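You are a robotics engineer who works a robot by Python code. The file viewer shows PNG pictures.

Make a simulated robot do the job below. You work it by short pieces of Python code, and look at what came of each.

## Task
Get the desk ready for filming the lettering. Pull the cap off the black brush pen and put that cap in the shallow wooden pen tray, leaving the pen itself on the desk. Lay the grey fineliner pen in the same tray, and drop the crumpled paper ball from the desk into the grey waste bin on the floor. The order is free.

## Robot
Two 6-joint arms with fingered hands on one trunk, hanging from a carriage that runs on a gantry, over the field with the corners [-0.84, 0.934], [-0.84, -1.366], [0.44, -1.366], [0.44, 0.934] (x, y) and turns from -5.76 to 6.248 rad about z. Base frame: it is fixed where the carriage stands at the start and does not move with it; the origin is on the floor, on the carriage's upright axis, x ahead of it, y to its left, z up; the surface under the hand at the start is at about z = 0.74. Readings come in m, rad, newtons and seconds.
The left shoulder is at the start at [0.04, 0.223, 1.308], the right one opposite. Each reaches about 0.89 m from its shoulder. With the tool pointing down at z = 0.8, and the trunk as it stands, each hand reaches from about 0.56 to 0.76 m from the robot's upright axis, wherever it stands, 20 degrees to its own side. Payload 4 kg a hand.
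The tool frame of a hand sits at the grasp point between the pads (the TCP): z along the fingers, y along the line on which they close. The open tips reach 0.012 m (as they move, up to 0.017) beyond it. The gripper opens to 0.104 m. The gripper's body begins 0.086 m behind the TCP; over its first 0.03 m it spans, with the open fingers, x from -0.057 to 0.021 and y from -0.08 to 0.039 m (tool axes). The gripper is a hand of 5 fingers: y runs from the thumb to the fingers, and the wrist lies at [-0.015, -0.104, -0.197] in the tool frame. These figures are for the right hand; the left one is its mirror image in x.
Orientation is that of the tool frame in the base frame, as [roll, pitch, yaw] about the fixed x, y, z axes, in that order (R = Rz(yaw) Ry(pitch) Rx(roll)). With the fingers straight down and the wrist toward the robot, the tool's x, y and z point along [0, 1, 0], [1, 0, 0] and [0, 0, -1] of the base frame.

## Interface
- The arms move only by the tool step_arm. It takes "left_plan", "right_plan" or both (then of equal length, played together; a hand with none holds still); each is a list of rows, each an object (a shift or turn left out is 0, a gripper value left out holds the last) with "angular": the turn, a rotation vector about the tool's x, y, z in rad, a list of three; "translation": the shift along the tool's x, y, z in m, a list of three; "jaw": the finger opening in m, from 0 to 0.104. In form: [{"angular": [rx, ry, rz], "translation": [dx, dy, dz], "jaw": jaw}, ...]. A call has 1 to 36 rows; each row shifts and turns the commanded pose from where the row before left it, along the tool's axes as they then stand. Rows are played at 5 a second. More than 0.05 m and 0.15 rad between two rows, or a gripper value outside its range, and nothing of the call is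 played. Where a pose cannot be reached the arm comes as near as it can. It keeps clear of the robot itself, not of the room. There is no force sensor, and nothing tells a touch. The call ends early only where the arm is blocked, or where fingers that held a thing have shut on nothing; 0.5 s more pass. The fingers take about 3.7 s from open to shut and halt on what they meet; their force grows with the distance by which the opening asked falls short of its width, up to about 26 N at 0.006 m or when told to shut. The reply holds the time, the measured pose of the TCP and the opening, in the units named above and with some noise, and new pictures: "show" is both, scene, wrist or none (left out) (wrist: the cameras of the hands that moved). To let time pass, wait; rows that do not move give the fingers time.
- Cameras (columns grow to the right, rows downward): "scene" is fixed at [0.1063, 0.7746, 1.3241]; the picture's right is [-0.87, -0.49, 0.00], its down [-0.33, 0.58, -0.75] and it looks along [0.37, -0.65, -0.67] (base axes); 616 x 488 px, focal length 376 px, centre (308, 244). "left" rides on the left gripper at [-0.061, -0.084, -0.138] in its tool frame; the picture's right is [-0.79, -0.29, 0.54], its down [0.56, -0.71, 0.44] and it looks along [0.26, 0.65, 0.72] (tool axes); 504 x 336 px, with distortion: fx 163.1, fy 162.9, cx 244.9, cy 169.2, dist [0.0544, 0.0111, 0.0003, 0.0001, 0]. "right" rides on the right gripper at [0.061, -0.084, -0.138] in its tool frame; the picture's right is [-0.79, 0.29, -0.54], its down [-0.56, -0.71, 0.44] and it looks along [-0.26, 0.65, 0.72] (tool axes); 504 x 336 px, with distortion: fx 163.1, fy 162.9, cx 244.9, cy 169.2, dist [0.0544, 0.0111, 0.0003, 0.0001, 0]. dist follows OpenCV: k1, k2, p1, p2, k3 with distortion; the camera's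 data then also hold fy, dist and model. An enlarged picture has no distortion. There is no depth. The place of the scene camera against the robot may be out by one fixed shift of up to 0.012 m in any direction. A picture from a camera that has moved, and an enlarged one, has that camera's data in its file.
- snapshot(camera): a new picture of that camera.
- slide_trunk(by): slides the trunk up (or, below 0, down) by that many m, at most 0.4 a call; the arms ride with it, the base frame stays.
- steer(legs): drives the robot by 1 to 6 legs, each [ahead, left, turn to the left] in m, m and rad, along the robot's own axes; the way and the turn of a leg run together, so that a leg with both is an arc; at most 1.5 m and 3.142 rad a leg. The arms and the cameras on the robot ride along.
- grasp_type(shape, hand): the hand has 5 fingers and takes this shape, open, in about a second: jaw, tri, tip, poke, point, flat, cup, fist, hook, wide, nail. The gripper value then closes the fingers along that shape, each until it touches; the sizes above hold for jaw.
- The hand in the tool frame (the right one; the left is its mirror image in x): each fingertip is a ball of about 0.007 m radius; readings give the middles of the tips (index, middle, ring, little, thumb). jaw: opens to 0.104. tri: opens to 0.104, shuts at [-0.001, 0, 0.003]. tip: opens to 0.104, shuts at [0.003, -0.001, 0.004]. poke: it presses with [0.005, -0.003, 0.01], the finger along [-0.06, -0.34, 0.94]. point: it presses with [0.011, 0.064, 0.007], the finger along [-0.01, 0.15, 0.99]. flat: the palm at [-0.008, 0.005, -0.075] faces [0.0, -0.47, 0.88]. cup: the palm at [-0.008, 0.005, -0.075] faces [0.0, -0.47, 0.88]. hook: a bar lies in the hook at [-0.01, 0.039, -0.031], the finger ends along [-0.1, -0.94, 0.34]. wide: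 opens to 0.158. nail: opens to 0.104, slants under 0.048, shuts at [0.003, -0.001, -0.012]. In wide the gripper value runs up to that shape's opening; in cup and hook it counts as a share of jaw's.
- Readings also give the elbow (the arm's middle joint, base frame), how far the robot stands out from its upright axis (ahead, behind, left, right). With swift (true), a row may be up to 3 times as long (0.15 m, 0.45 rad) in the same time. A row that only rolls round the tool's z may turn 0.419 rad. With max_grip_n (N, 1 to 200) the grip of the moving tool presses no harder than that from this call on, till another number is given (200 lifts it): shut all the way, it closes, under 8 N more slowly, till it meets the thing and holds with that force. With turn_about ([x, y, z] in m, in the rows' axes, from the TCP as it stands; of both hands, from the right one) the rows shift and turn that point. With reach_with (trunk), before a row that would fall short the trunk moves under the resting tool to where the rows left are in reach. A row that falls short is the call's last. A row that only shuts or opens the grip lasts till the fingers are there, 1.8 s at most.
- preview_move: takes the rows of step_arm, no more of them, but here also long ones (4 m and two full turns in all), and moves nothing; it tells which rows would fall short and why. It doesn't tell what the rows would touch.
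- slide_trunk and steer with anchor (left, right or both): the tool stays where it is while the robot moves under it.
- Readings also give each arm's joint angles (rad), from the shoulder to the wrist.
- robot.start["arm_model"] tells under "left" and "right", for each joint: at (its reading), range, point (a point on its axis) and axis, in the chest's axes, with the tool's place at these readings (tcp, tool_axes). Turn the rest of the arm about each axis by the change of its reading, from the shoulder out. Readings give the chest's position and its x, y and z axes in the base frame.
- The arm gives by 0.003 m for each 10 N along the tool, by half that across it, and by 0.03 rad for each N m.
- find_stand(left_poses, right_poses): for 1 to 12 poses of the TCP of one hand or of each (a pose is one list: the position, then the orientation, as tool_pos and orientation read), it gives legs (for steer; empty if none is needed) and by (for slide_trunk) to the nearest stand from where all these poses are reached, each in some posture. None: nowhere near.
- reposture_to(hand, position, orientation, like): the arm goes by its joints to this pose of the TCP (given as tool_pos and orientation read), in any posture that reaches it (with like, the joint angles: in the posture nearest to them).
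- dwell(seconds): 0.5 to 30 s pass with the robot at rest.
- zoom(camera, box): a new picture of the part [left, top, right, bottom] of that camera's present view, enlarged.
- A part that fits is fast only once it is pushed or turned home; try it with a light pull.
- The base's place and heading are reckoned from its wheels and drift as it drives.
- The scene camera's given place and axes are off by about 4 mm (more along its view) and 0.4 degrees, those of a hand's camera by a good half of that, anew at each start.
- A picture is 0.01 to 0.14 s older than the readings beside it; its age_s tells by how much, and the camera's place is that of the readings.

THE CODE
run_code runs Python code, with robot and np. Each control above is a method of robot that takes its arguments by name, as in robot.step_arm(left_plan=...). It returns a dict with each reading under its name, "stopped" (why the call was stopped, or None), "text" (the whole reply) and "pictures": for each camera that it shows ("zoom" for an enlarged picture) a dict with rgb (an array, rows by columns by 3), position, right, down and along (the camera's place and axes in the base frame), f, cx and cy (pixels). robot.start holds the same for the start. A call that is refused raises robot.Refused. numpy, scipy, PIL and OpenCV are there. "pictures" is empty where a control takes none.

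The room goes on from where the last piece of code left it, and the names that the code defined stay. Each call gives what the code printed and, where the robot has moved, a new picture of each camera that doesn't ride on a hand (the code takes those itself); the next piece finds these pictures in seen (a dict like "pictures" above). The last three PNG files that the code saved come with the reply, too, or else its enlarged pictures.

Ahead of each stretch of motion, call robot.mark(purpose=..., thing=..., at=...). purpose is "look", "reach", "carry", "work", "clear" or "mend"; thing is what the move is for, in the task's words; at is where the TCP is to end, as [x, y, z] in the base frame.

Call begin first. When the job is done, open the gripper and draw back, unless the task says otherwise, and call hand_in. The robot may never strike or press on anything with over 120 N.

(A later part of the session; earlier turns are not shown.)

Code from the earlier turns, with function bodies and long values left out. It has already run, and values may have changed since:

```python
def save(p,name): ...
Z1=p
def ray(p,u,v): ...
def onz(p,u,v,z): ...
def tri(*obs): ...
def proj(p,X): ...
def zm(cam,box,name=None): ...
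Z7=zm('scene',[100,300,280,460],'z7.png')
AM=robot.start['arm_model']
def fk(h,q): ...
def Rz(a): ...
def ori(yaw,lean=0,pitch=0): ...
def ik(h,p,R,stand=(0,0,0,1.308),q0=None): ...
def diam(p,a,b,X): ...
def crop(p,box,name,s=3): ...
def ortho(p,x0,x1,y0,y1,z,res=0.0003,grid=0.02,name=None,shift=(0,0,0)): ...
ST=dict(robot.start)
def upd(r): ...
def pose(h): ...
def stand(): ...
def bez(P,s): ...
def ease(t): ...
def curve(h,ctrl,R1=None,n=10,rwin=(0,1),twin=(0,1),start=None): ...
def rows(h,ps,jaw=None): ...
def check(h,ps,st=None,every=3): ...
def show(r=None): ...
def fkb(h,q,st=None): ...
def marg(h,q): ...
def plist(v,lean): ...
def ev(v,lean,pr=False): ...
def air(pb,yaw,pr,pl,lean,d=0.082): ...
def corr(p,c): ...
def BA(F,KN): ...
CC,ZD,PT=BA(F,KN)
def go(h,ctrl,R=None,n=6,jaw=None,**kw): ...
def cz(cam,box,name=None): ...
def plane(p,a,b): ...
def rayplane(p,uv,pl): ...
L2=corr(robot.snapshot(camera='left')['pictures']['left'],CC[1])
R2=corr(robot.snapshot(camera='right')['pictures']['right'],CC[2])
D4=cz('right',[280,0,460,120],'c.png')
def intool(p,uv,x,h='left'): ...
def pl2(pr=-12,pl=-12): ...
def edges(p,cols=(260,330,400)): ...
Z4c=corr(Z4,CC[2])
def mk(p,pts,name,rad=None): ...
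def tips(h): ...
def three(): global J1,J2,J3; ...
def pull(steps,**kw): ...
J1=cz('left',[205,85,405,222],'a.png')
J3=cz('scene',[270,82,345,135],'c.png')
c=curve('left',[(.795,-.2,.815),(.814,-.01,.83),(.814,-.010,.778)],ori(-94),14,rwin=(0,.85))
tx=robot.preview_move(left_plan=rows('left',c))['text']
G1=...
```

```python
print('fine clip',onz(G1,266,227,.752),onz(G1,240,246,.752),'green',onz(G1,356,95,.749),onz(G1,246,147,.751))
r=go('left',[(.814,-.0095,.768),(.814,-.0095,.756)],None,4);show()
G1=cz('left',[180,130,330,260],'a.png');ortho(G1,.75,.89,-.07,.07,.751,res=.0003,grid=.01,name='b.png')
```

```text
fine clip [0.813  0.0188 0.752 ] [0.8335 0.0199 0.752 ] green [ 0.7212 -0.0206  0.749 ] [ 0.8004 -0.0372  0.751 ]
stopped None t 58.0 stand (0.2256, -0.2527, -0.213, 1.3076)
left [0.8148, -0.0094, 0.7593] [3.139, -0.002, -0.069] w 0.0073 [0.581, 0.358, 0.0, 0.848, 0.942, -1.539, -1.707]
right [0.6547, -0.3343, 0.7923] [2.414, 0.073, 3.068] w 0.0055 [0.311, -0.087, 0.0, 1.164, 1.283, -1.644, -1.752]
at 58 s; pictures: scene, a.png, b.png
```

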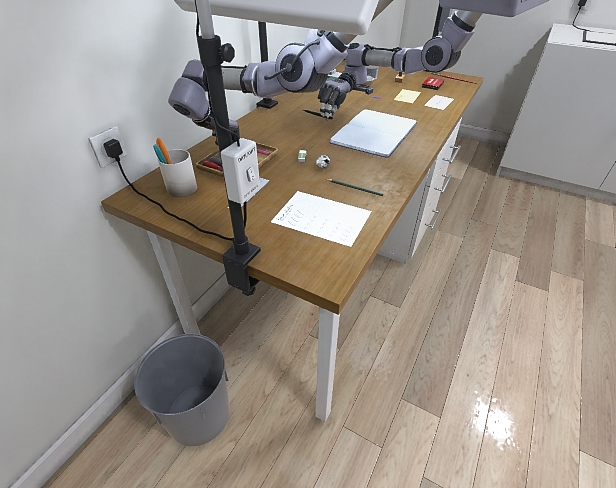

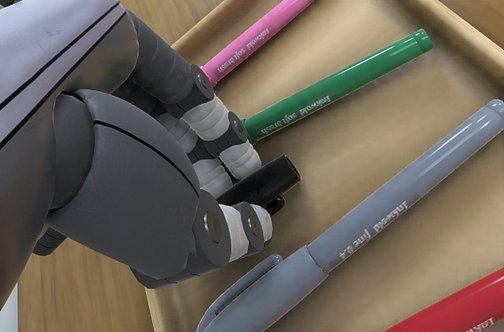

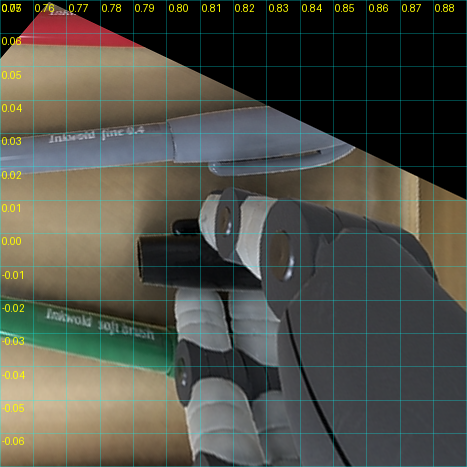

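```python
ball,e=tri((corr(Z1,CC[0]),190,230),(Z4c,180,273),(L2,275,285),(R2,291,300));print(ball,e)
r=upd(robot.step_arm(left_plan=[{'translation':[0,0,.0013]}]*2));print(ST['left_tool_pos'])
robot.mark(purpose='clear',thing='cap of the black brush pen',at=[0.81,-0.012,0.80])
r=upd(robot.step_arm(left_plan=[{'jaw':0.020}]));print(ST['left_tool_pos'],ST['left_width'])
robot.mark(purpose='reach',thing='crumpled paper ball',at=[float(ball[0]),float(ball[1]),0.758])
c=curve('left',[(.814,-.009,.86),(.68,-.06,.82),(ball[0],ball[1],.86),(ball[0],ball[1],.80)],ori(-55),16,rwin=(.2,.95));check('left',c,every=2)
tx=robot.preview_move(left_plan=rows('left',c))['text'];print(tx)
if tx.startswith('every row'):
    r=upd(robot.step_arm(left_plan=rows('left',c,[.02]*4+[.062]*12)));show();print(ST['left_fingertips'])
    G1=cz('left',[170,130,340,280],'a.png');J2=cz('right',[105,100,305,240],'b.png');G3=cz('scene',[190,110,350,200],'c.png')
    print(proj(G1,ball),proj(J2,ball),proj(G3,ball))
```

```text
[ 0.5523 -0.1139  0.7556] [0.0007756263300502465, 0.0013939429238327156, 0.000493379655694626, 0.0010518813532483513]
[0.8157, -0.0081, 0.7583]
[0.8157, -0.0082, 0.7588] 0.0235
left 1 [ 0.814 -0.009  0.773] q [ 0.56  0.36  0.    0.92  0.96 -1.57 -1.67] e 0.0 elb [0.53 0.04 1.05] wr [0.84 0.1  0.97]
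left 3 [ 0.796 -0.016  0.805] q [ 0.44  0.4   0.    1.22  1.01 -1.65 -1.49] e 0.0 elb [0.5  0.05 1.03] wr [0.82 0.09 1.  ]
left 5 [ 0.751 -0.034  0.826] q [ 0.23  0.44  0.    1.59  1.07 -1.62 -1.24] e 0.0 elb [0.44 0.08 1.01] wr [0.76 0.07 1.02]
left 7 [ 0.693 -0.056  0.834] q [ 0.    0.45  0.    1.9   1.02 -1.51 -0.98] e 0.0 elb [0.37 0.1  1.  ] wr [0.69 0.05 1.03]
left 9 [ 0.636 -0.079  0.836] q [-0.21  0.39  0.    2.13  0.85 -1.42 -0.77] e 0.0 elb [0.3  0.09 0.99] wr [0.62 0.02 1.03]
left 11 [ 0.586 -0.1    0.831] q [-0.37  0.22  0.    2.27  0.63 -1.39 -0.69] e 0.0 elb [0.24 0.05 0.98] wr [ 0.55 -0.    1.03]
left 13 [ 0.556 -0.112  0.814] q [-0.47  0.06  0.    2.29  0.48 -1.33 -0.72] e 0.0 elb [0.19 0.01 0.99] wr [ 0.51 -0.02  1.01]
left 15 [ 0.552 -0.114  0.8  ] q [-0.48  0.04  0.    2.26  0.46 -1.29 -0.74] e 0.0 elb [ 0.19 -0.    0.99] wr [ 0.5  -0.02  1.  ]
 max step 0.031 0.085
every row is in reach
left fingertips at the last pose, as now bent (base frame): [[0.555, -0.135, 0.793], [0.57, -0.127, 0.794], [0.568, -0.097, 0.853], [0.58, -0.085, 0.86], [0.54, -0.101, 0.794]]
stopped None t 64.1 stand (0.2256, -0.2528, -0.213, 1.3076)
left [0.5509, -0.1163, 0.7969] [-3.137, 0.002, 0.611] w 0.0595 [-0.489, 0.033, 0.0, 2.253, 0.457, -1.281, -0.744]
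right [0.6557, -0.3348, 0.7918] [2.414, 0.071, 3.068] w 0.0047 [0.312, -0.087, 0.0, 1.164, 1.283, -1.644, -1.752]
[[-0.0094, 0.0384, 0.0037], [0.0102, 0.038, 0.004], [0.0264, -0.0073, -0.0556], [0.0422, -0.0099, -0.0614], [-0.0004, -0.0391, 0.0024]]
[275.1718 193.3472] [179.9553  96.8198] [512.1854 270.9762]
at 64 s; pictures: scene, a.png, b.png, c.png
```

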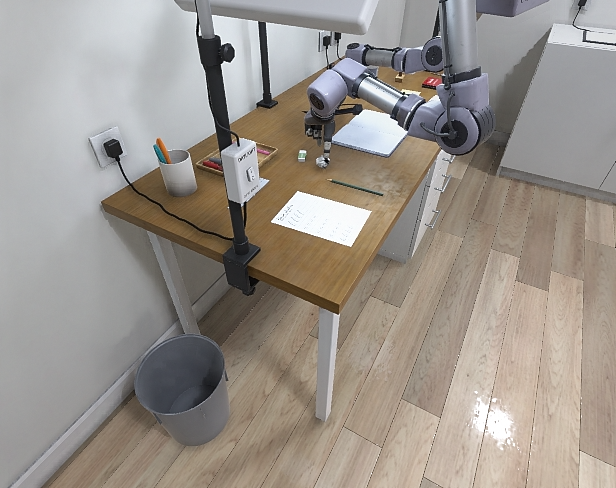

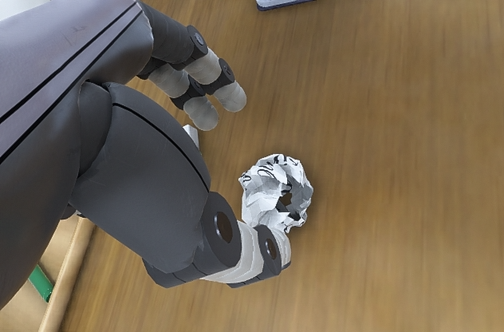

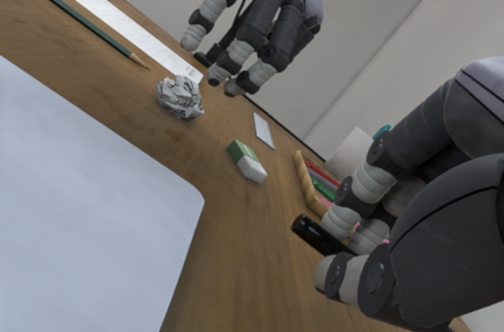

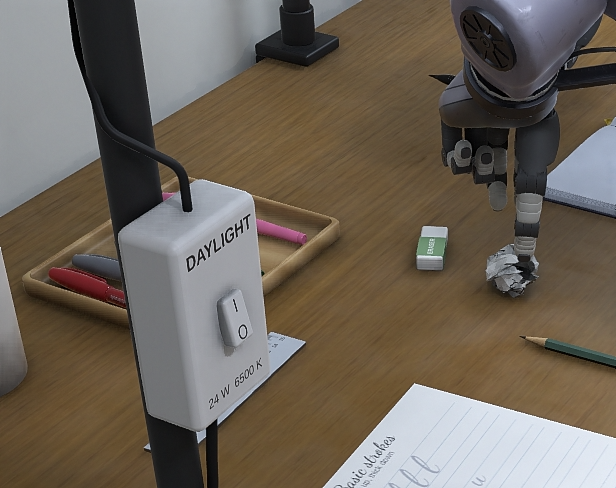

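```python
K=cz('right',[215,155,270,205],'c.png')
p,R=pose('left');bb=onz(G1,277,193,.756);print(bb,R.T@(bb-p))
tg=bb-R@np.array([.001,-.0005,0]);tg[2]=.7555
c=curve('left',[tg+[0,0,.02],tg],None,6)
r=upd(robot.step_arm(left_plan=rows('left',c)+[{'jaw':0.0}],max_grip_n=4));show();print(ST['left_fingertips'])
G1=cz('left',[190,140,310,250],'a.png');G3=cz('scene',[295,135,355,180],'b.png')
```

```text
[ 0.5511 -0.1141  0.756 ] [ 0.0015 -0.0015  0.0409]
stopped None t 67.8 stand (0.2256, -0.2528, -0.213, 1.3075)
left [0.5505, -0.1149, 0.7551] [-3.137, 0.002, 0.611] w 0.0333 [-0.483, 0.037, 0.0, 2.124, 0.48, -1.169, -0.803]
right [0.6558, -0.3349, 0.7918] [2.414, 0.071, 3.068] w 0.004 [0.312, -0.087, 0.0, 1.164, 1.283, -1.644, -1.752]
[[-0.0072, 0.0184, 0.0041], [0.0103, 0.0239, 0.0038], [0.0256, -0.0071, -0.0594], [0.0414, -0.0097, -0.0654], [0.0005, -0.0257, 0.0032]]
at 68 s; pictures: scene, c.png, a.png, b.png
```

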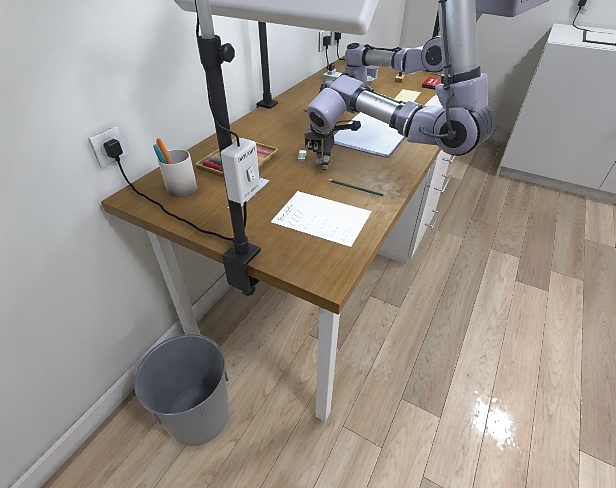

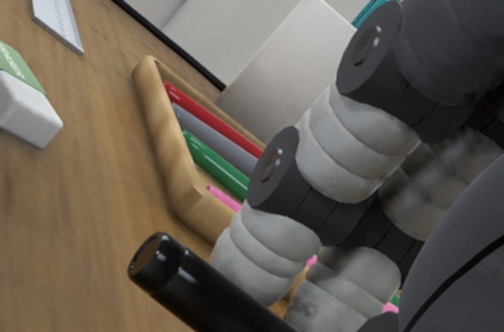

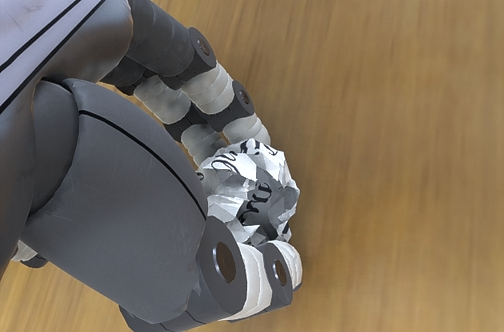

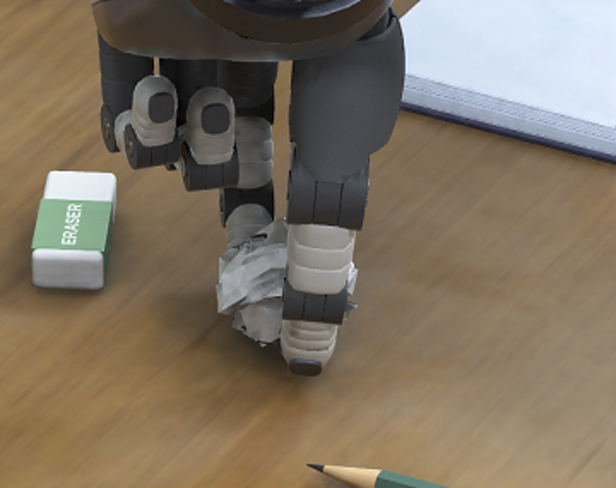

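```python
pR,RR=pose('right');pR=np.array([.6545,-.3349,.7924])
J2=cz('right',[205,155,285,220],'a.png')
xr=tri((J1,492,51),(J3,514,323),(J2,147,195));xt=tri((J1,206,245),(J3,264,263));xj=tri((J1,297,182),(J3,349,283))
for x,e in(xr,xj,xt):print(x,np.round(e,4),RR.T@(x-pR))
print(np.linalg.norm(xt[0]-xr[0]))
pl=plane(J2,(155,191),(255,262));print('plane n in tool',RR.T@pl[1])
pls=plane(J3,(514,323),(264,263));v=np.cross(pl[1],pls[1]);v/=np.linalg.norm(v);print(v,RR.T@v)
J3b=cz('scene',[290,90,350,130],'b.png');print(proj(J3b,xr[0]),proj(J3b,xt[0]))
```

```text
[ 0.6303 -0.3312  0.7898] [0.0003 0.001  0.0009] [0.0246 0.0009 0.0019]
[ 0.7098 -0.3358  0.7898] [0.0002 0.0002] [-0.0549 -0.002   0.007 ]
[ 0.7534 -0.3405  0.7879] [0.0004 0.0004] [-0.0984 -0.0064  0.0097]
0.12344532952936485
plane n in tool [ 0.0471 -0.8483  0.5274]
[-0.9999  0.0134 -0.0041] [ 0.996  -0.0006 -0.0898]
[438.839  329.9536] [125.3561 250.8002]
at 68 s; pictures: a.png, b.png
```

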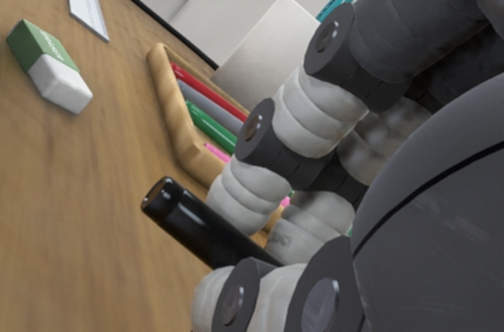

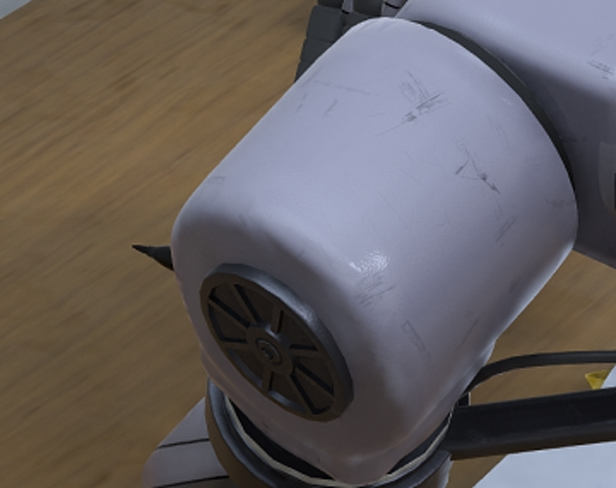

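```python
def rel(v,st=None):
    st=st or stand();return np.array([st[0],st[1],0])+Rz(st[2])@np.array(v,float)
hd=np.degrees(stand()[2])
pl_=rel((.30,.28,.83));pr_=rel((.392,-.143,.79))
cl=curve('left',[(.551,-.113,.82),pl_],ori(hd-25),11,rwin=(.2,1));cr=curve('right',[pr_],ori(hd+77,-4,0),11,rwin=(.05,1),twin=(0,.95))
check('left',cl);check('right',cr,every=2)
tx=robot.preview_move(left_plan=rows('left',cl),right_plan=rows('right',cr))['text'];print(tx)
if tx.startswith('every row'):
    robot.mark(purpose='carry',thing='black brush pen',at=[0.462,-0.203,0.752])
    r=upd(robot.step_arm(left_plan=rows('left',cl),right_plan=rows('right',cr)));show();print(ST['left_fingertips'],ST['right_fingertips'])
    L5=corr(robot.snapshot(camera='left')['pictures']['left'],CC[1]);save(L5,'a.png');J2=cz('right',[205,155,285,220],'b.png');print(proj(L5,(.82,-.007,.752)))
```

```text
left 2 [ 0.552 -0.112  0.777] q [-0.48  0.04  0.    2.19  0.47 -1.23 -0.76] e 0.0 elb [ 0.19 -0.    0.99] wr [ 0.5  -0.02  0.97]
left 5 [ 0.561 -0.088  0.813] q [-0.51  0.15  0.    2.3   0.46 -1.22 -0.55] e 0.0 elb [0.19 0.04 1.  ] wr [ 0.5  -0.    1.01]
left 8 [ 0.574 -0.052  0.828] q [-0.55  0.32  0.    2.32  0.44 -1.12 -0.29] e 0.0 elb [0.19 0.09 1.01] wr [0.5  0.03 1.03]
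left 10 [ 0.578 -0.043  0.83 ] q [-0.57  0.36  0.    2.32  0.43 -1.08 -0.22] e 0.0 elb [0.19 0.11 1.02] wr [0.5  0.03 1.03]
 max step 0.016 0.053
right 1 [ 0.648 -0.348  0.792] q [ 0.28 -0.06  0.    1.24  1.27 -1.64 -1.71] e 0.0 elb [ 0.34 -0.48  0.99] wr [ 0.64 -0.55  0.88]
right 3 [ 0.63  -0.381  0.791] q [ 0.17 -0.04  0.    1.47  1.15 -1.62 -1.56] e 0.0 elb [ 0.31 -0.48  0.97] wr [ 0.61 -0.57  0.91]
right 5 [ 0.609 -0.421  0.791] q [ 0.06 -0.03  0.    1.69  0.95 -1.61 -1.42] e 0.0 elb [ 0.27 -0.48  0.97] wr [ 0.57 -0.58  0.94]
right 7 [ 0.589 -0.456  0.79 ] q [-0.01 -0.05  0.    1.84  0.72 -1.62 -1.32] e 0.0 elb [ 0.25 -0.47  0.96] wr [ 0.55 -0.58  0.97]
right 9 [ 0.579 -0.475  0.79 ] q [-0.04 -0.09  0.    1.9   0.54 -1.63 -1.29] e 0.0 elb [ 0.24 -0.45  0.96] wr [ 0.54 -0.57  0.99]
right 10 [ 0.579 -0.475  0.79 ] q [-0.04 -0.11  0.    1.9   0.51 -1.63 -1.29] e 0.0 elb [ 0.24 -0.45  0.96] wr [ 0.54 -0.57  0.99]
 max step 0.023 0.119
every row is in reach
left fingertips at the last pose, as now bent (base frame): [[0.589, -0.061, 0.826], [0.603, -0.05, 0.826], [0.588, -0.019, 0.89], [0.595, -0.004, 0.896], [0.557, -0.028, 0.827]]
right fingertips at the last pose, as now bent (base frame): [[0.575, -0.464, 0.786], [0.589, -0.472, 0.788], [0.595, -0.489, 0.857], [0.608, -0.497, 0.864], [0.572, -0.486, 0.786]]
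stopped None t 70.5 stand (0.2256, -0.2528, -0.213, 1.3076)
left [0.5783, -0.0448, 0.8304] [-3.139, -0.002, 0.921] w 0.0307 [-0.576, 0.363, 0.0, 2.325, 0.428, -1.079, -0.209]
right [0.5759, -0.4762, 0.7908] [3.136, 0.067, 2.7] w 0.0043 [-0.049, -0.113, 0.0, 1.908, 0.51, -1.639, -1.293]
[[-0.0072, 0.0184, 0.0041], [0.0102, 0.0226, 0.0041], [0.0272, -0.0059, -0.0609], [0.0419, -0.0091, -0.0668], [-0.0003, -0.0262, 0.0033]] [[0.0059, 0.0087, 0.0039], [-0.0097, 0.0095, 0.0037], [-0.0272, -0.0047, -0.0649], [-0.0439, -0.0074, -0.0707], [0.0001, -0.0114, 0.0031]]
[183.9607 188.9051]
at 70 s; pictures: scene, a.png, b.png
```

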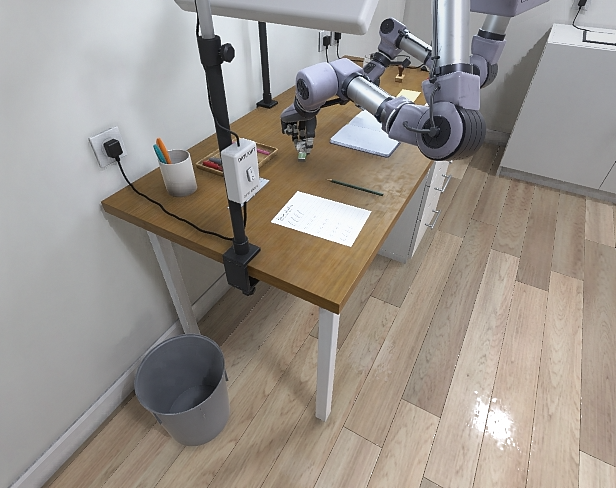

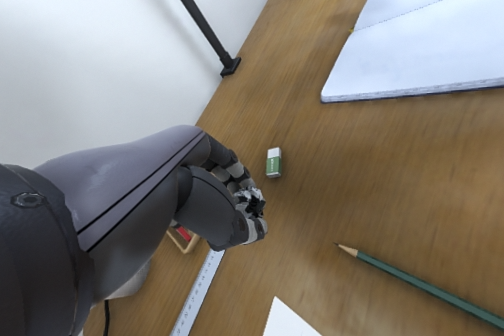

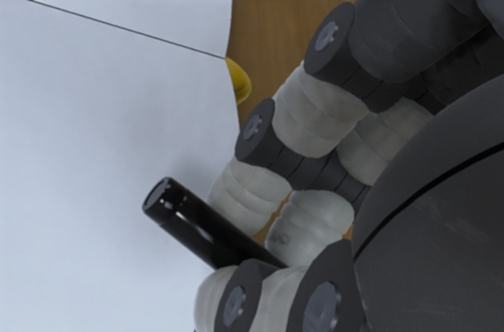

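```python
def leg(st0,st1):
    th=st1[2]-st0[2];d=Rz(-st0[2]-th/2)@np.array([st1[0]-st0[0],st1[1]-st0[1],0]);k=1/np.sinc(th/2/np.pi);return [float(d[0]*k),float(d[1]*k),float(th)]
lg=leg(stand(),(0.072,-0.06,0));print(lg)
r=upd(robot.steer(legs=[lg]));show()
L5=corr(robot.snapshot(camera='left')['pictures']['left'],CC[1]);R5=corr(robot.snapshot(camera='right')['pictures']['right'],CC[2]);save(R5,'a.png')
u,v=proj(L5,(.80,0,.752));print(u,v);K=cz('left',[u-45,v-30,u+45,v+30],'b.png')
G3=cz('scene',[315,115,395,180],'c.png')
for n in('pencil','P1','P2'):print(proj(R5,PT[n]))
```

```text
[-0.1735520372112767, 0.17571211962457126, 0.213]
stopped None t 72.6 stand (0.078, -0.0637, -0.006, 1.3079)
left [0.3744, 0.2181, 0.8307] [-3.138, -0.004, 1.132] w 0.0317 [-0.576, 0.361, 0.0, 2.325, 0.428, -1.079, -0.211]
right [0.4632, -0.2044, 0.7895] [3.135, 0.066, 2.913] w 0.0043 [-0.047, -0.113, 0.0, 1.906, 0.51, -1.637, -1.295]
220.7812199750702 82.64774221114979
[259.408  142.0497]
[273.3787 123.1711]
[181.3221  58.8424]
at 73 s; pictures: scene, a.png, b.png, c.png
```

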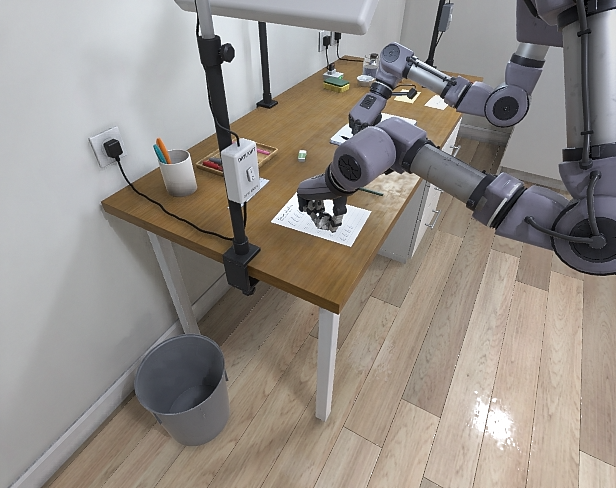

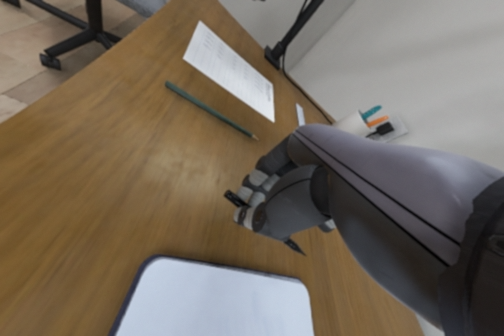

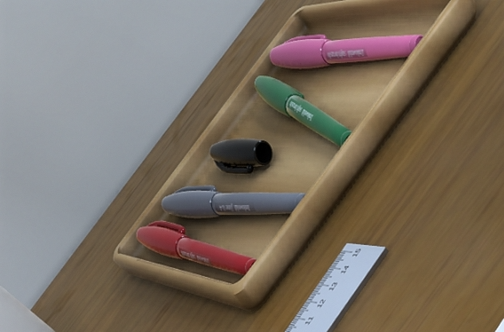

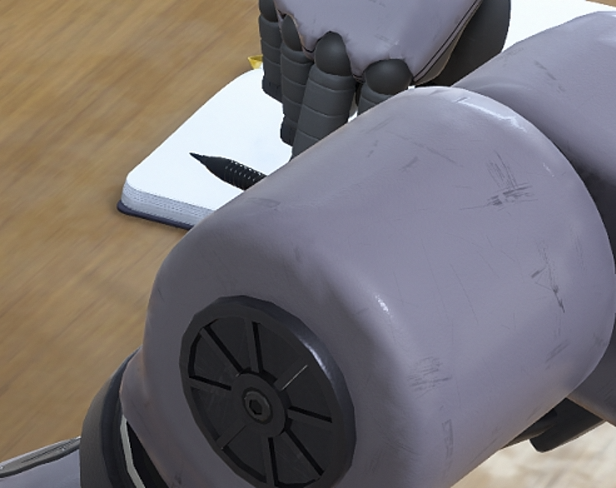

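```python
print(tri((R5,305,255),(G3,190,153)))
r=go('right',[(.463,-.2025,.77),(.463,-.2025,.7515)],ori(77,-2.5,0),7);show()
J2=cz('right',[205,155,325,265],'a.png');G3=cz('scene',[315,125,375,175],'b.png')
u,v=proj(L5,(.49,-.21,.752));print(u,v);K=cz('left',[min(u-45,414),v-30,min(u+45,504),v+30],'c.png')
```

```text
(array([ 0.5582, -0.2325,  0.788 ]), [7.830086221587135e-05, 7.830086221589378e-05])
stopped None t 74.3 stand (0.0777, -0.0633, -0.004, 1.308)
left [0.3742, 0.2184, 0.8307] [-3.138, -0.004, 1.132] w 0.0317 [-0.576, 0.361, 0.0, 2.325, 0.428, -1.079, -0.211]
right [0.4627, -0.201, 0.7518] [-3.14, 0.047, 2.912] w 0.0039 [-0.038, -0.106, 0.0, 1.778, 0.511, -1.55, -1.339]
374.94142118486116 -10.99833668918717
Traceback (most recent call last):
  File "code65", line 5, in <module>
    u,v=proj(L5,(.49,-.21,.752));print(u,v);K=cz('left',[min(u-45,414),v-30,min(u+45,504),v+30],'c.png')
                                              ~~^^^^^^^^^^^^^^^^^^^^^^^^^^^^^^^^^^^^^^^^^^^^^^^^^^^^^^^^
  File "code22", line 5, in cz
    def cz(cam,box,name=None): return corr(zm(cam,box,name),CC[{'scene':0,'left':1,'right':2}[cam]])
                                           ~~^^^^^^^^^^^^^^
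  File "code2", line 27, in zm
    p=robot.zoom(camera=cam,box=list(box))['pictures']['zoom']
      ~~~~~~~~~~^^^^^^^^^^^^^^^^^^^^^^^^^^
Refused: -40.99833668918717 is not a number from 0 to 336
at 74 s; pictures: scene, a.png, b.png
```

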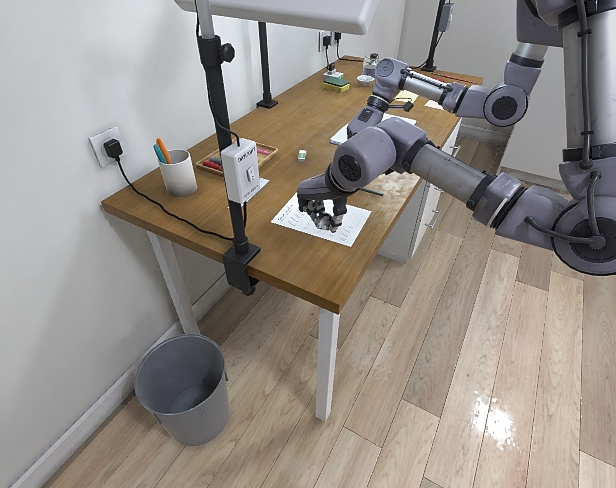

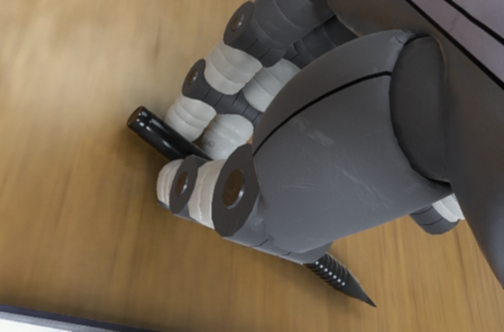

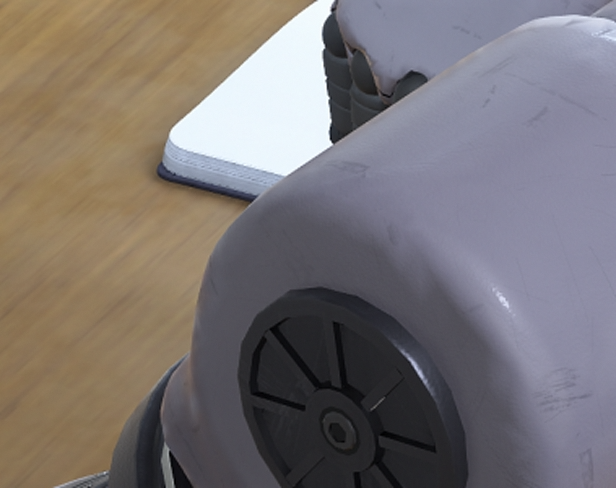

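```python
robot.mark(purpose='clear',thing='black brush pen',at=[0.42,-0.23,0.86])
r=upd(robot.step_arm(right_plan=[{'translation':[0,0,.0005]},{'jaw':0.016},{'translation':[0,0,0]}]));show()
J2=cz('right',[205,155,325,265],'a.png')
```

```text
stopped None t 76.1 stand (0.0777, -0.0633, -0.004, 1.3079)
left [0.3743, 0.2183, 0.8307] [-3.138, -0.004, 1.132] w 0.0317 [-0.576, 0.361, 0.0, 2.325, 0.428, -1.079, -0.211]
right [0.4628, -0.2011, 0.7514] [-3.138, 0.047, 2.912] w 0.0188 [-0.04, -0.106, 0.0, 1.777, 0.511, -1.548, -1.34]
at 76 s; pictures: scene, a.png
```

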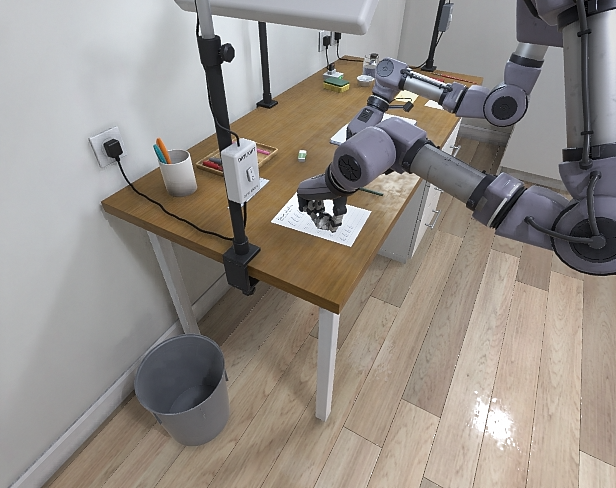

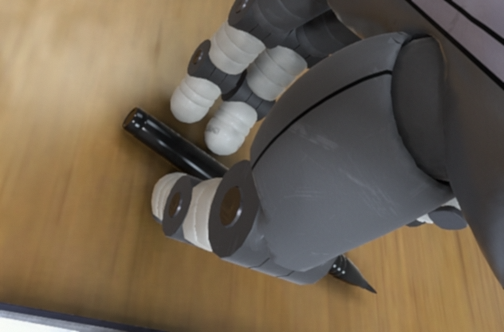

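```python
pr_=rel((.34,-.18,.86))
c=curve('right',[(.463,-.201,.83),pr_],ori(60),9,rwin=(.3,1));check('right',c)
tx=robot.preview_move(right_plan=rows('right',c))['text'];print(tx)
if tx.startswith('every row'):
    r=upd(robot.step_arm(right_plan=rows('right',c,[.02,.03]+[.07]*7)));show()
R6=corr(robot.snapshot(camera='right')['pictures']['right'],CC[2]);save(R6,'a.png')
Z7c=corr(Z7,CC[0])
def circ(pts):
    A=np.c_[2*pts[:,:2],np.ones(len(pts))];s=np.linalg.lstsq(A,(pts[:,:2]**2).sum(1),rcond=None)[0];return s[:2],np.sqrt(s[2]+s[0]**2+s[1]**2)
for z in(.27,.29,.31):print(z,circ(np.array([onz(Z7c,u,v,z) for u,v in [(310,103),(414,195),(340,321),(250,351),(139,255),(200,143),(385,130),(170,330)]])))
print(circ(np.array([onz(Z7c,u,v,0) for u,v in [(260,425),(310,446),(370,432),(410,395),(429,345)]])))
o,d=ray(D4,478,0);print('lamp side edge',o+d*(.678-o[0])/d[0])
OB={'pole':((.515,.295,.74),(.555,.335,1.45)),'box':((.485,.275,.91),(.53,.35,1.03)),'clamp':((.495,.28,.63),(.575,.375,.77)),'knob':((.47,.29,1.12),(.56,.34,1.21)),
'head':((.37,.05,1.18),(.70,.33,1.48)),'desk':((.277,-1.2,.70),(.99,.338,.741)),'leg':((.29,.27,0),(.35,.33,.7)),'leg2':((.88,.25,0),(.97,.33,.7)),'wall':((.99,-2,0),(1.1,2,2)),'seat':((-.42,.45,0),(.2,1.05,.52)),'back':((-.45,.85,.5),(.05,1.15,1.05)),'cam':((.08,.75,1.3),(.13,.8,1.35))}
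def spheres(h,q,st):
    B=Rz(st[2]);c=np.array([st[0],st[1],st[3]]);p,R,P=fk(h,np.array(q));P=P@B.T+c;p=B@p+c;R=B@R;sg=1 if h=='right' else -1
    S=[(P[1],.08),(P[3],.07),(P[4],.055),(P[5],.06)]
    fa=P[4]-P[3];ax=np.array(AM[h]['axis'][4]);q2=np.array(q).copy();q2[4]+=np.pi;W=(P[5]+(fk(h,q2)[2]@B.T+c)[5])/2
    S+=[(P[1]*(1-t)+P[3]*t,.05) for t in(.25,.5,.75)]+[(P[4]*(1-t)+W*t,.05) for t in(.3,.6,1)]
    S+=[(p+R@np.array([sg*x,y,z]),r_) for x,y,z,r_ in[(0,0,-.01,.045),(-.02,0,-.06,.05),(-.015,-.04,-.11,.05),(.061,-.084,-.138,.025)]]
    return S
def clear(S):
    out={}
    for n,(lo,hi) in OB.items():out[n]=min(np.linalg.norm(x-np.clip(x,lo,hi))-r_ for x,r_ in S)
    return sorted([(round(float(v),3),k) for k,v in out.items()])[:3]
s0=np.array(stand());s1=np.array([.06,.24,-.05,1.308]);s2=np.array([.19,.42,-.6,1.308])
for A_,B_ in((s0,s1),(s1,s2)):
    for t in np.linspace(0,1,6):
        st=A_*(1-t)+B_*t;print(st[:3].round(2),clear(spheres('left',ST['left_joint angles'],st)),clear(spheres('right',ST['right_joint angles'],st)),clear([(np.array([st[0],st[1],1.3])+Rz(st[2])@[0,y,0],.11) for y in(-.1,0,.1)])[0])
for z in(.52,.56,.6):
  for pt in(0,20,35):
    q,e,pts=ik('left',(.715,.462,z),ori(-30,0,pt),s2,[.2,.2,0,.6,0,-.5,0]);print(z,pt,q.round(2),round(e,4),clear(spheres('left',q,s2)))
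```

```text
right 2 [ 0.46  -0.203  0.786] q [-0.05 -0.12  0.    1.9   0.5  -1.64 -1.29] e 0.0 elb [ 0.13 -0.24  0.97] wr [ 0.44 -0.31  0.98]
right 5 [ 0.438 -0.225  0.841] q [-0.12 -0.07  0.    2.15  0.53 -1.72 -1.05] e 0.0 elb [ 0.1  -0.26  0.96] wr [ 0.41 -0.33  1.04]
right 8 [ 0.417 -0.245  0.86 ] q [-0.21  0.01  0.    2.28  0.56 -1.69 -0.87] e 0.0 elb [ 0.08 -0.29  0.96] wr [ 0.38 -0.34  1.06]
 max step 0.022 0.069
every row is in reach
right fingertips at the last pose, as now bent (base frame): [[0.42, -0.228, 0.856], [0.433, -0.24, 0.857], [0.437, -0.265, 0.917], [0.449, -0.275, 0.923], [0.41, -0.259, 0.858]]
stopped None t 78.5 stand (0.0777, -0.0633, -0.004, 1.308)
left [0.3742, 0.2183, 0.8307] [-3.138, -0.002, 1.132] w 0.0317 [-0.576, 0.361, 0.0, 2.325, 0.428, -1.079, -0.211]
right [0.4178, -0.2447, 0.8593] [3.139, -0.004, 2.617] w 0.0705 [-0.197, 0.031, 0.0, 2.265, 0.585, -1.679, -0.859]
0.27 (array([0.7339, 0.4432]), np.float64(0.13296638318388823))
0.29 (array([0.7219, 0.4494]), np.float64(0.13042723378288348))
0.31 (array([0.71  , 0.4556]), np.float64(0.12788808438188143))
(array([0.7215, 0.4497]), np.float64(0.10525504184608477))
lamp side edge [0.678  0.1179 1.2847]
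[ 0.08 -0.06 -0.  ] [(0.055, 'desk'), (0.06, 'box'), (0.094, 'pole')] [(0.084, 'desk'), (0.305, 'head'), (0.482, 'box')] (0.182, 'head')
[ 0.07 -0.   -0.01] [(0.053, 'box'), (0.055, 'desk'), (0.081, 'pole')] [(0.084, 'desk'), (0.25, 'head'), (0.426, 'box')] (0.185, 'head')
[ 0.07  0.06 -0.02] [(0.054, 'box'), (0.055, 'desk'), (0.083, 'pole')] [(0.084, 'desk'), (0.196, 'head'), (0.371, 'box')] (0.187, 'head')
[ 0.07  0.12 -0.03] [(0.068, 'desk'), (0.069, 'box'), (0.097, 'clamp')] [(0.084, 'desk'), (0.145, 'head'), (0.315, 'box')] (0.19, 'head')
[ 0.06  0.18 -0.04] [(0.103, 'desk'), (0.106, 'box'), (0.115, 'clamp')] [(0.084, 'desk'), (0.098, 'head'), (0.26, 'box')] (0.192, 'head')
[ 0.06  0.24 -0.05] [(0.149, 'clamp'), (0.15, 'desk'), (0.153, 'box')] [(0.063, 'head'), (0.084, 'desk'), (0.206, 'box')] (0.195, 'head')
[ 0.06  0.24 -0.05] [(0.149, 'clamp'), (0.15, 'desk'), (0.153, 'box')] [(0.063, 'head'), (0.084, 'desk'), (0.206, 'box')] (0.195, 'head')
[ 0.09  0.28 -0.16] [(0.12, 'clamp'), (0.13, 'box'), (0.146, 'back')] [(0.061, 'head'), (0.084, 'desk'), (0.207, 'box')] (0.162, 'head')
[ 0.11  0.31 -0.27] [(0.103, 'clamp'), (0.113, 'back'), (0.119, 'box')] [(0.059, 'head'), (0.084, 'desk'), (0.206, 'box')] (0.134, 'head')
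[ 0.14  0.35 -0.38] [(0.097, 'clamp'), (0.111, 'back'), (0.113, 'box')] [(0.059, 'head'), (0.084, 'desk'), (0.201, 'box')] (0.114, 'head')
[ 0.16  0.38 -0.49] [(0.092, 'clamp'), (0.111, 'box'), (0.112, 'pole')] [(0.062, 'head'), (0.084, 'desk'), (0.196, 'box')] (0.103, 'head')
[ 0.19  0.42 -0.6 ] [(0.086, 'clamp'), (0.109, 'pole'), (0.116, 'box')] [(0.068, 'head'), (0.084, 'desk'), (0.188, 'box')] (0.091, 'head')
0.52 0 [ 0.22  0.09  0.    0.51  0.44 -0.09 -0.34] 0.0 [(0.052, 'clamp'), (0.08, 'desk'), (0.097, 'pole')]
0.52 20 [ 0.45  0.09  0.    0.21  0.17 -0.35 -0.1 ] 0.0099 [(0.049, 'desk'), (0.054, 'clamp'), (0.087, 'box')]
0.52 35 [ 0.5   0.08  0.    0.2   0.09 -0.57 -0.03] 0.0349 [(0.035, 'desk'), (0.058, 'clamp'), (0.077, 'box')]
0.56 0 [ 0.03  0.09  0.    0.89  0.11 -0.28  0.01] 0.0 [(0.051, 'clamp'), (0.086, 'desk'), (0.096, 'pole')]
0.56 20 [ 0.23  0.1   0.    0.73  0.12 -0.67 -0.02] 0.0 [(0.056, 'desk'), (0.06, 'clamp'), (0.094, 'pole')]
0.56 35 [ 0.55  0.09  0.    0.21  0.11 -0.7  -0.05] 0.0087 [(0.035, 'desk'), (0.072, 'box'), (0.078, 'clamp')]
0.6 0 [-0.07  0.11  0.    1.16  0.08 -0.44  0.06] 0.0 [(0.055, 'clamp'), (0.088, 'desk'), (0.096, 'pole')]
0.6 20 [ 0.12  0.11  0.    1.03  0.11 -0.86  0.02] 0.0 [(0.064, 'desk'), (0.069, 'clamp'), (0.097, 'pole')]
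0.6 35 [ 0.36  0.11  0.    0.7   0.11 -1.03 -0.02] 0.0 [(0.044, 'desk'), (0.088, 'clamp'), (0.091, 'box')]
at 79 s; pictures: scene, a.png
```

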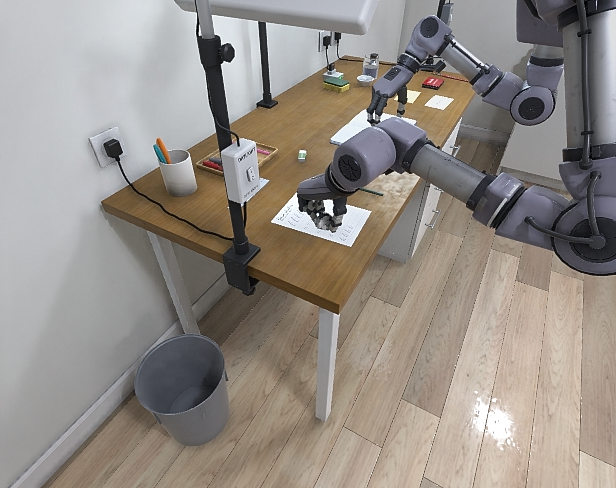

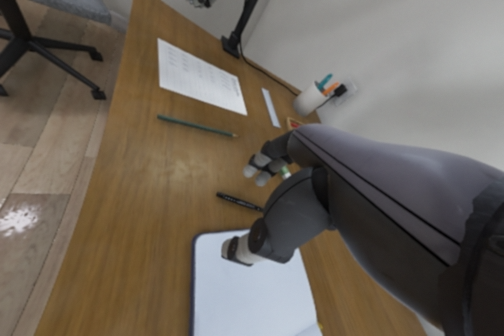

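```python
print('pen rear',onz(R6,216.5,194,.745))
s2=np.array([.19,.435,-.6,1.308])
robot.mark(purpose='carry',thing='crumpled paper ball',at=[0.718,0.455,0.53])
r=upd(robot.steer(legs=[leg(stand(),s1),leg(s1,s2)]));show()
L6=corr(robot.snapshot(camera='left')['pictures']['left'],CC[1]);save(L6,'a.png');R7=corr(robot.snapshot(camera='right')['pictures']['right'],CC[2]);save(R7,'b.png')
print([proj(L6,(.722+.13*np.cos(t),.4495+.13*np.sin(t),.29)).round() for t in np.arange(0,6.2,.785)],proj(L6,PT['P4']),proj(L6,PT['P3']))
```

```text
pen rear [ 0.4422 -0.1928  0.745 ]
stopped None t 82.5 stand (0.1871, 0.4393, -0.598, 1.3073)
left [0.5926, 0.5022, 0.8301] [-3.14, -0.003, 0.538] w 0.0295 [-0.576, 0.361, 0.0, 2.325, 0.428, -1.079, -0.211]
right [0.3675, 0.0938, 0.8612] [3.139, 0.0, 2.027] w 0.0705 [-0.197, 0.031, 0.0, 2.265, 0.585, -1.681, -0.86]
[array([266., 227.]), array([272., 252.]), array([295., 268.]), array([323., 262.]), array([333., 233.]), array([320., 207.]), array([296., 197.]), array([275., 206.])] [316.8032  61.1961] [537.2687 -63.5413]
at 83 s; pictures: scene, a.png, b.png
```

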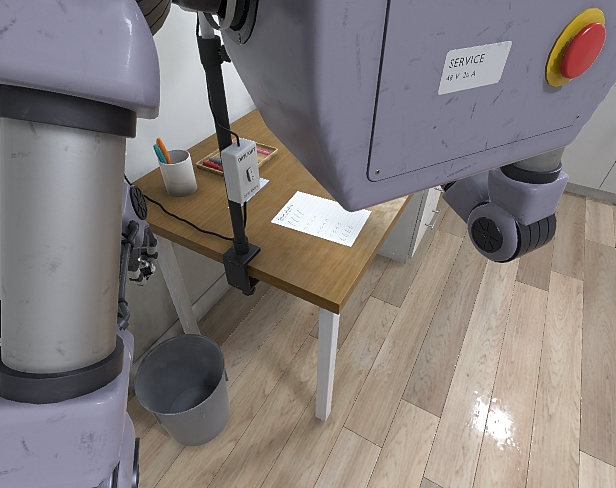

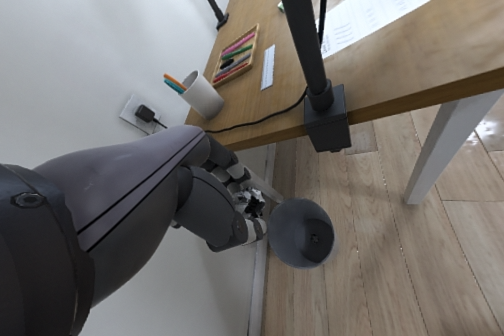

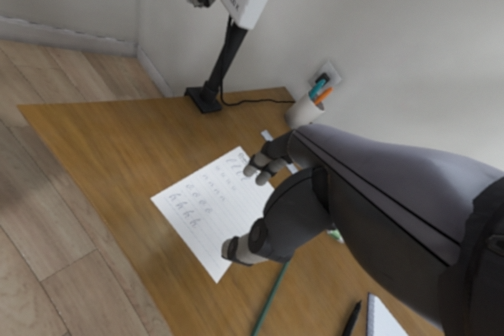

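```python
print(circ(np.array([onz(L6,u,v,.29) for u,v in[(268,227),(297,198),(335,235),(303,268),(322,208),(277,256)]])))
K0=cz('left',[250,185,360,280],'c.png')
c=curve('left',[(.68,.48,.78),(.715,.455,.53)],ori(-50),14)
q=np.array(ST['left_joint angles']);worst=1
for p_,R_ in c:
    q,e,pts=ik('left',p_,R_,stand(),q);cc=clear(spheres('left',q,stand()));worst=min(worst,cc[0][0]);print(p_.round(3),q.round(2),round(e,4),cc[:2])
tx=robot.preview_move(left_plan=rows('left',c))['text'];print(tx)
if tx.startswith('every row') and worst>.04:
    r=upd(robot.step_arm(left_plan=rows('left',c)));show()
    L7=corr(robot.snapshot(camera='left')['pictures']['left'],CC[1]);save(L7,'a.png')
    p,R=pose('left');print(proj(L7,(p[0],p[1],.29)),proj(L7,(p[0],p[1],.01)))
```

```text
(array([0.715 , 0.4494]), np.float64(0.12710554689182896))
[0.597 0.501 0.828] [-0.55  0.36  0.    2.31  0.43 -1.08 -0.22] 0.0 [(0.1, 'clamp'), (0.126, 'pole')]
[0.608 0.498 0.82 ] [-0.52  0.35  0.    2.26  0.44 -1.08 -0.23] 0.0 [(0.096, 'clamp'), (0.126, 'pole')]
[0.622 0.494 0.805] [-0.47  0.33  0.    2.19  0.45 -1.06 -0.25] 0.0 [(0.091, 'clamp'), (0.128, 'desk')]
[0.639 0.489 0.784] [-0.41  0.31  0.    2.09  0.46 -1.03 -0.29] 0.0 [(0.088, 'clamp'), (0.115, 'desk')]
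[0.654 0.484 0.758] [-0.35  0.28  0.    1.97  0.46 -0.99 -0.34] 0.0 [(0.09, 'clamp'), (0.103, 'desk')]
[0.668 0.479 0.727] [-0.29  0.25  0.    1.83  0.46 -0.93 -0.39] 0.0 [(0.094, 'clamp'), (0.096, 'desk')]
[0.68  0.474 0.693] [-0.23  0.22  0.    1.68  0.47 -0.85 -0.44] 0.0 [(0.091, 'desk'), (0.099, 'clamp')]
[0.69  0.469 0.659] [-0.17  0.19  0.    1.52  0.49 -0.76 -0.5 ] 0.0 [(0.09, 'desk'), (0.104, 'clamp')]
[0.698 0.465 0.626] [-0.1   0.17  0.    1.35  0.52 -0.67 -0.57] 0.0 [(0.09, 'desk'), (0.097, 'clamp')]
[0.704 0.462 0.596] [-0.02  0.15  0.    1.17  0.58 -0.58 -0.65] 0.0 [(0.093, 'clamp'), (0.093, 'desk')]
[0.709 0.459 0.569] [ 0.06  0.15  0.    0.99  0.66 -0.5  -0.75] 0.0 [(0.088, 'clamp'), (0.101, 'desk')]
[0.712 0.457 0.548] [ 0.14  0.14  0.    0.82  0.77 -0.43 -0.88] 0.0 [(0.089, 'clamp'), (0.108, 'desk')]
[0.714 0.455 0.535] [ 0.22  0.15  0.    0.66  0.91 -0.38 -1.04] 0.0 [(0.088, 'clamp'), (0.106, 'desk')]
[0.715 0.455 0.53 ] [ 0.26  0.15  0.    0.58  1.   -0.36 -1.14] 0.0 [(0.087, 'clamp'), (0.106, 'desk')]
every row is in reach
left fingertips at the last pose, as now bent (base frame): [[0.721, 0.436, 0.527], [0.736, 0.444, 0.527], [0.731, 0.476, 0.592], [0.741, 0.488, 0.597], [0.699, 0.473, 0.528]]
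stopped None t 86.5 stand (0.1873, 0.4395, -0.598, 1.3073)
left [0.7147, 0.4543, 0.5306] [3.14, -0.001, 0.698] w 0.0296 [0.251, 0.148, 0.0, 0.597, 0.986, -0.363, -1.119]
right [0.3677, 0.094, 0.8612] [3.139, 0.0, 2.027] w 0.0705 [-0.197, 0.031, 0.0, 2.265, 0.585, -1.681, -0.86]
[310.1203 238.1996] [333.7594 251.2109]
at 87 s; pictures: scene, c.png, a.png
```

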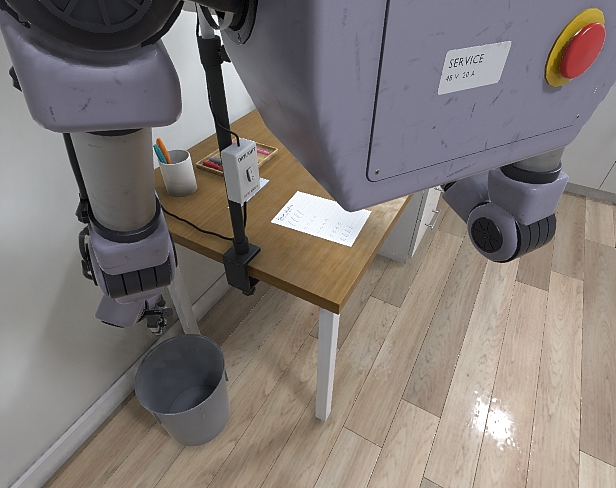

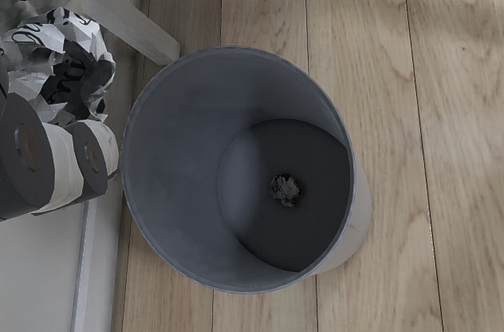

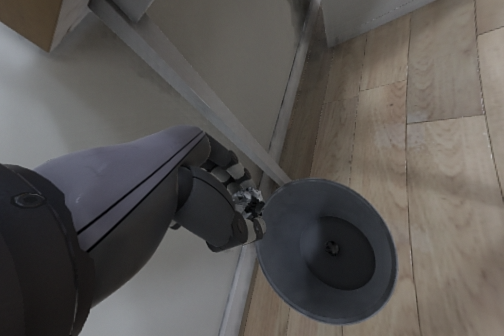

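```python
robot.mark(purpose='clear',thing='crumpled paper ball',at=[0.66,0.49,0.66])
r=upd(robot.step_arm(left_plan=[{'jaw':0.07}]));show()
K1=cz('left',[235,165,415,330],'a.png')
```

```text
stopped None t 88.1 stand (0.1873, 0.4395, -0.598, 1.3073)
left [0.7149, 0.4543, 0.5306] [-3.141, -0.001, 0.698] w 0.0701 [0.251, 0.148, 0.0, 0.597, 0.986, -0.363, -1.121]
right [0.3677, 0.0941, 0.8612] [3.139, 0.0, 2.027] w 0.0705 [-0.197, 0.031, 0.0, 2.265, 0.585, -1.681, -0.86]
at 88 s; pictures: scene, a.png
```

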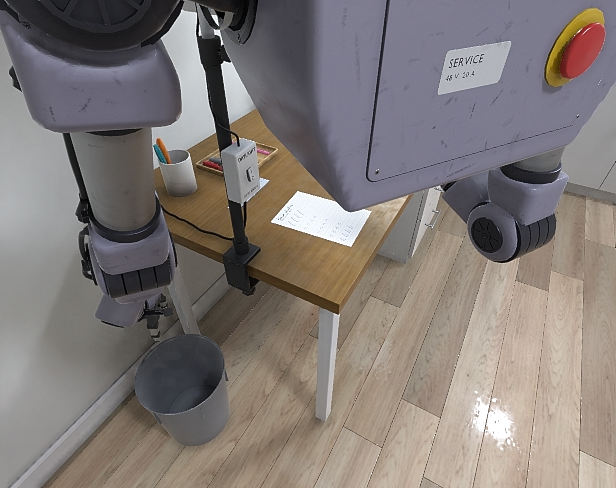

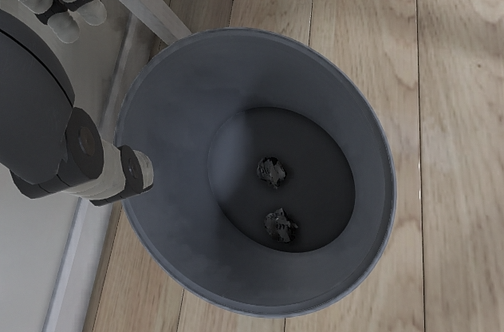

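```python
robot.mark(purpose='clear',thing='crumpled paper ball',at=[0.61,0.50,0.79])
c=curve('left',[(.685,.475,.70),(.61,.50,.79)],ori(-55),11)
r=upd(robot.step_arm(left_plan=rows('left',c,0.104),right_plan=[{'jaw':0.104}]*11));show()
L8=corr(robot.snapshot(camera='left')['pictures']['left'],CC[1]);u,v=proj(L8,(.79,-.01,.752));print(u,v)
cz('left',[u-50,max(0,v-35),u+50,max(0,v-35)+67],'a.png')
K2=cz('right',[290,240,430,336],'b.png');print(onz(R7,359,301,.745))
K3=cz('scene',[130,110,380,260],'c.png')
```

```text
stopped None t 90.8 stand (0.1874, 0.4395, -0.598, 1.3072)
left [0.6093, 0.501, 0.7897] [3.14, -0.003, 0.611] w 0.0981 [-0.518, 0.29, 0.0, 2.171, 0.391, -0.998, -0.237]
right [0.3677, 0.0942, 0.8611] [3.139, -0.002, 2.027] w 0.0965 [-0.197, 0.031, 0.0, 2.265, 0.585, -1.681, -0.859]
241.6160182979087 34.118560130362084
[ 0.5554 -0.2259  0.745 ]
at 91 s; pictures: scene, a.png, b.png, c.png
```

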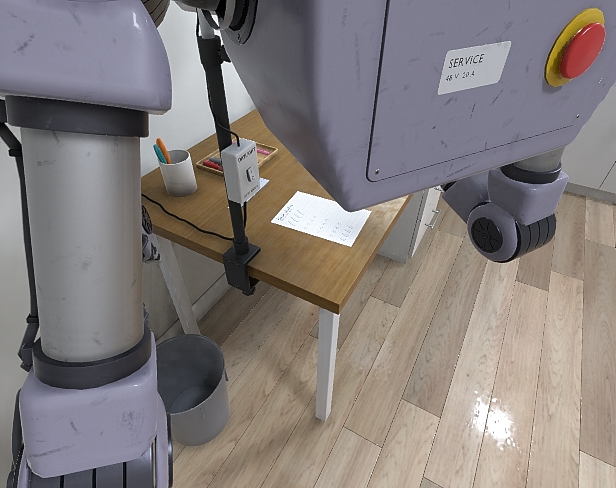

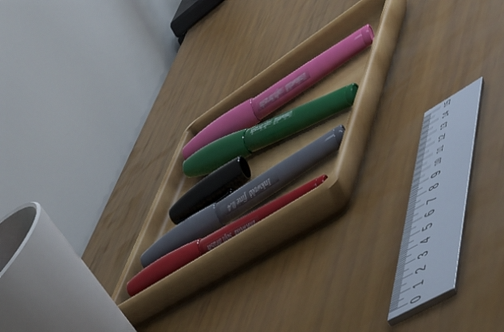

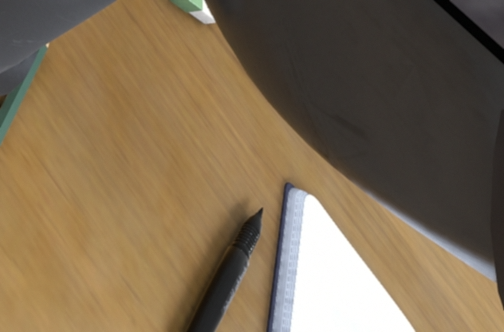

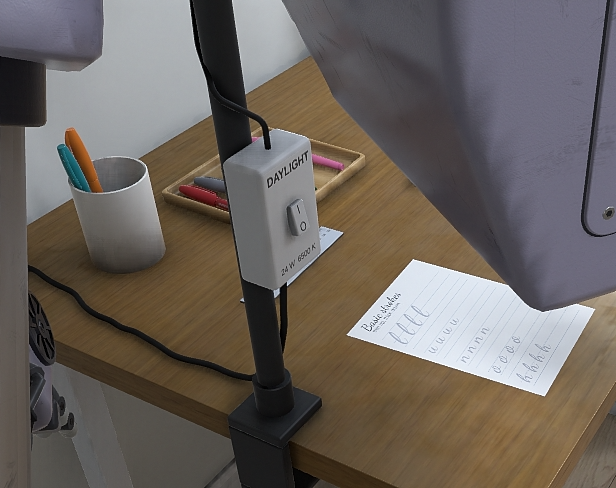

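Request:
hand_in()

```text
Handed in.
```

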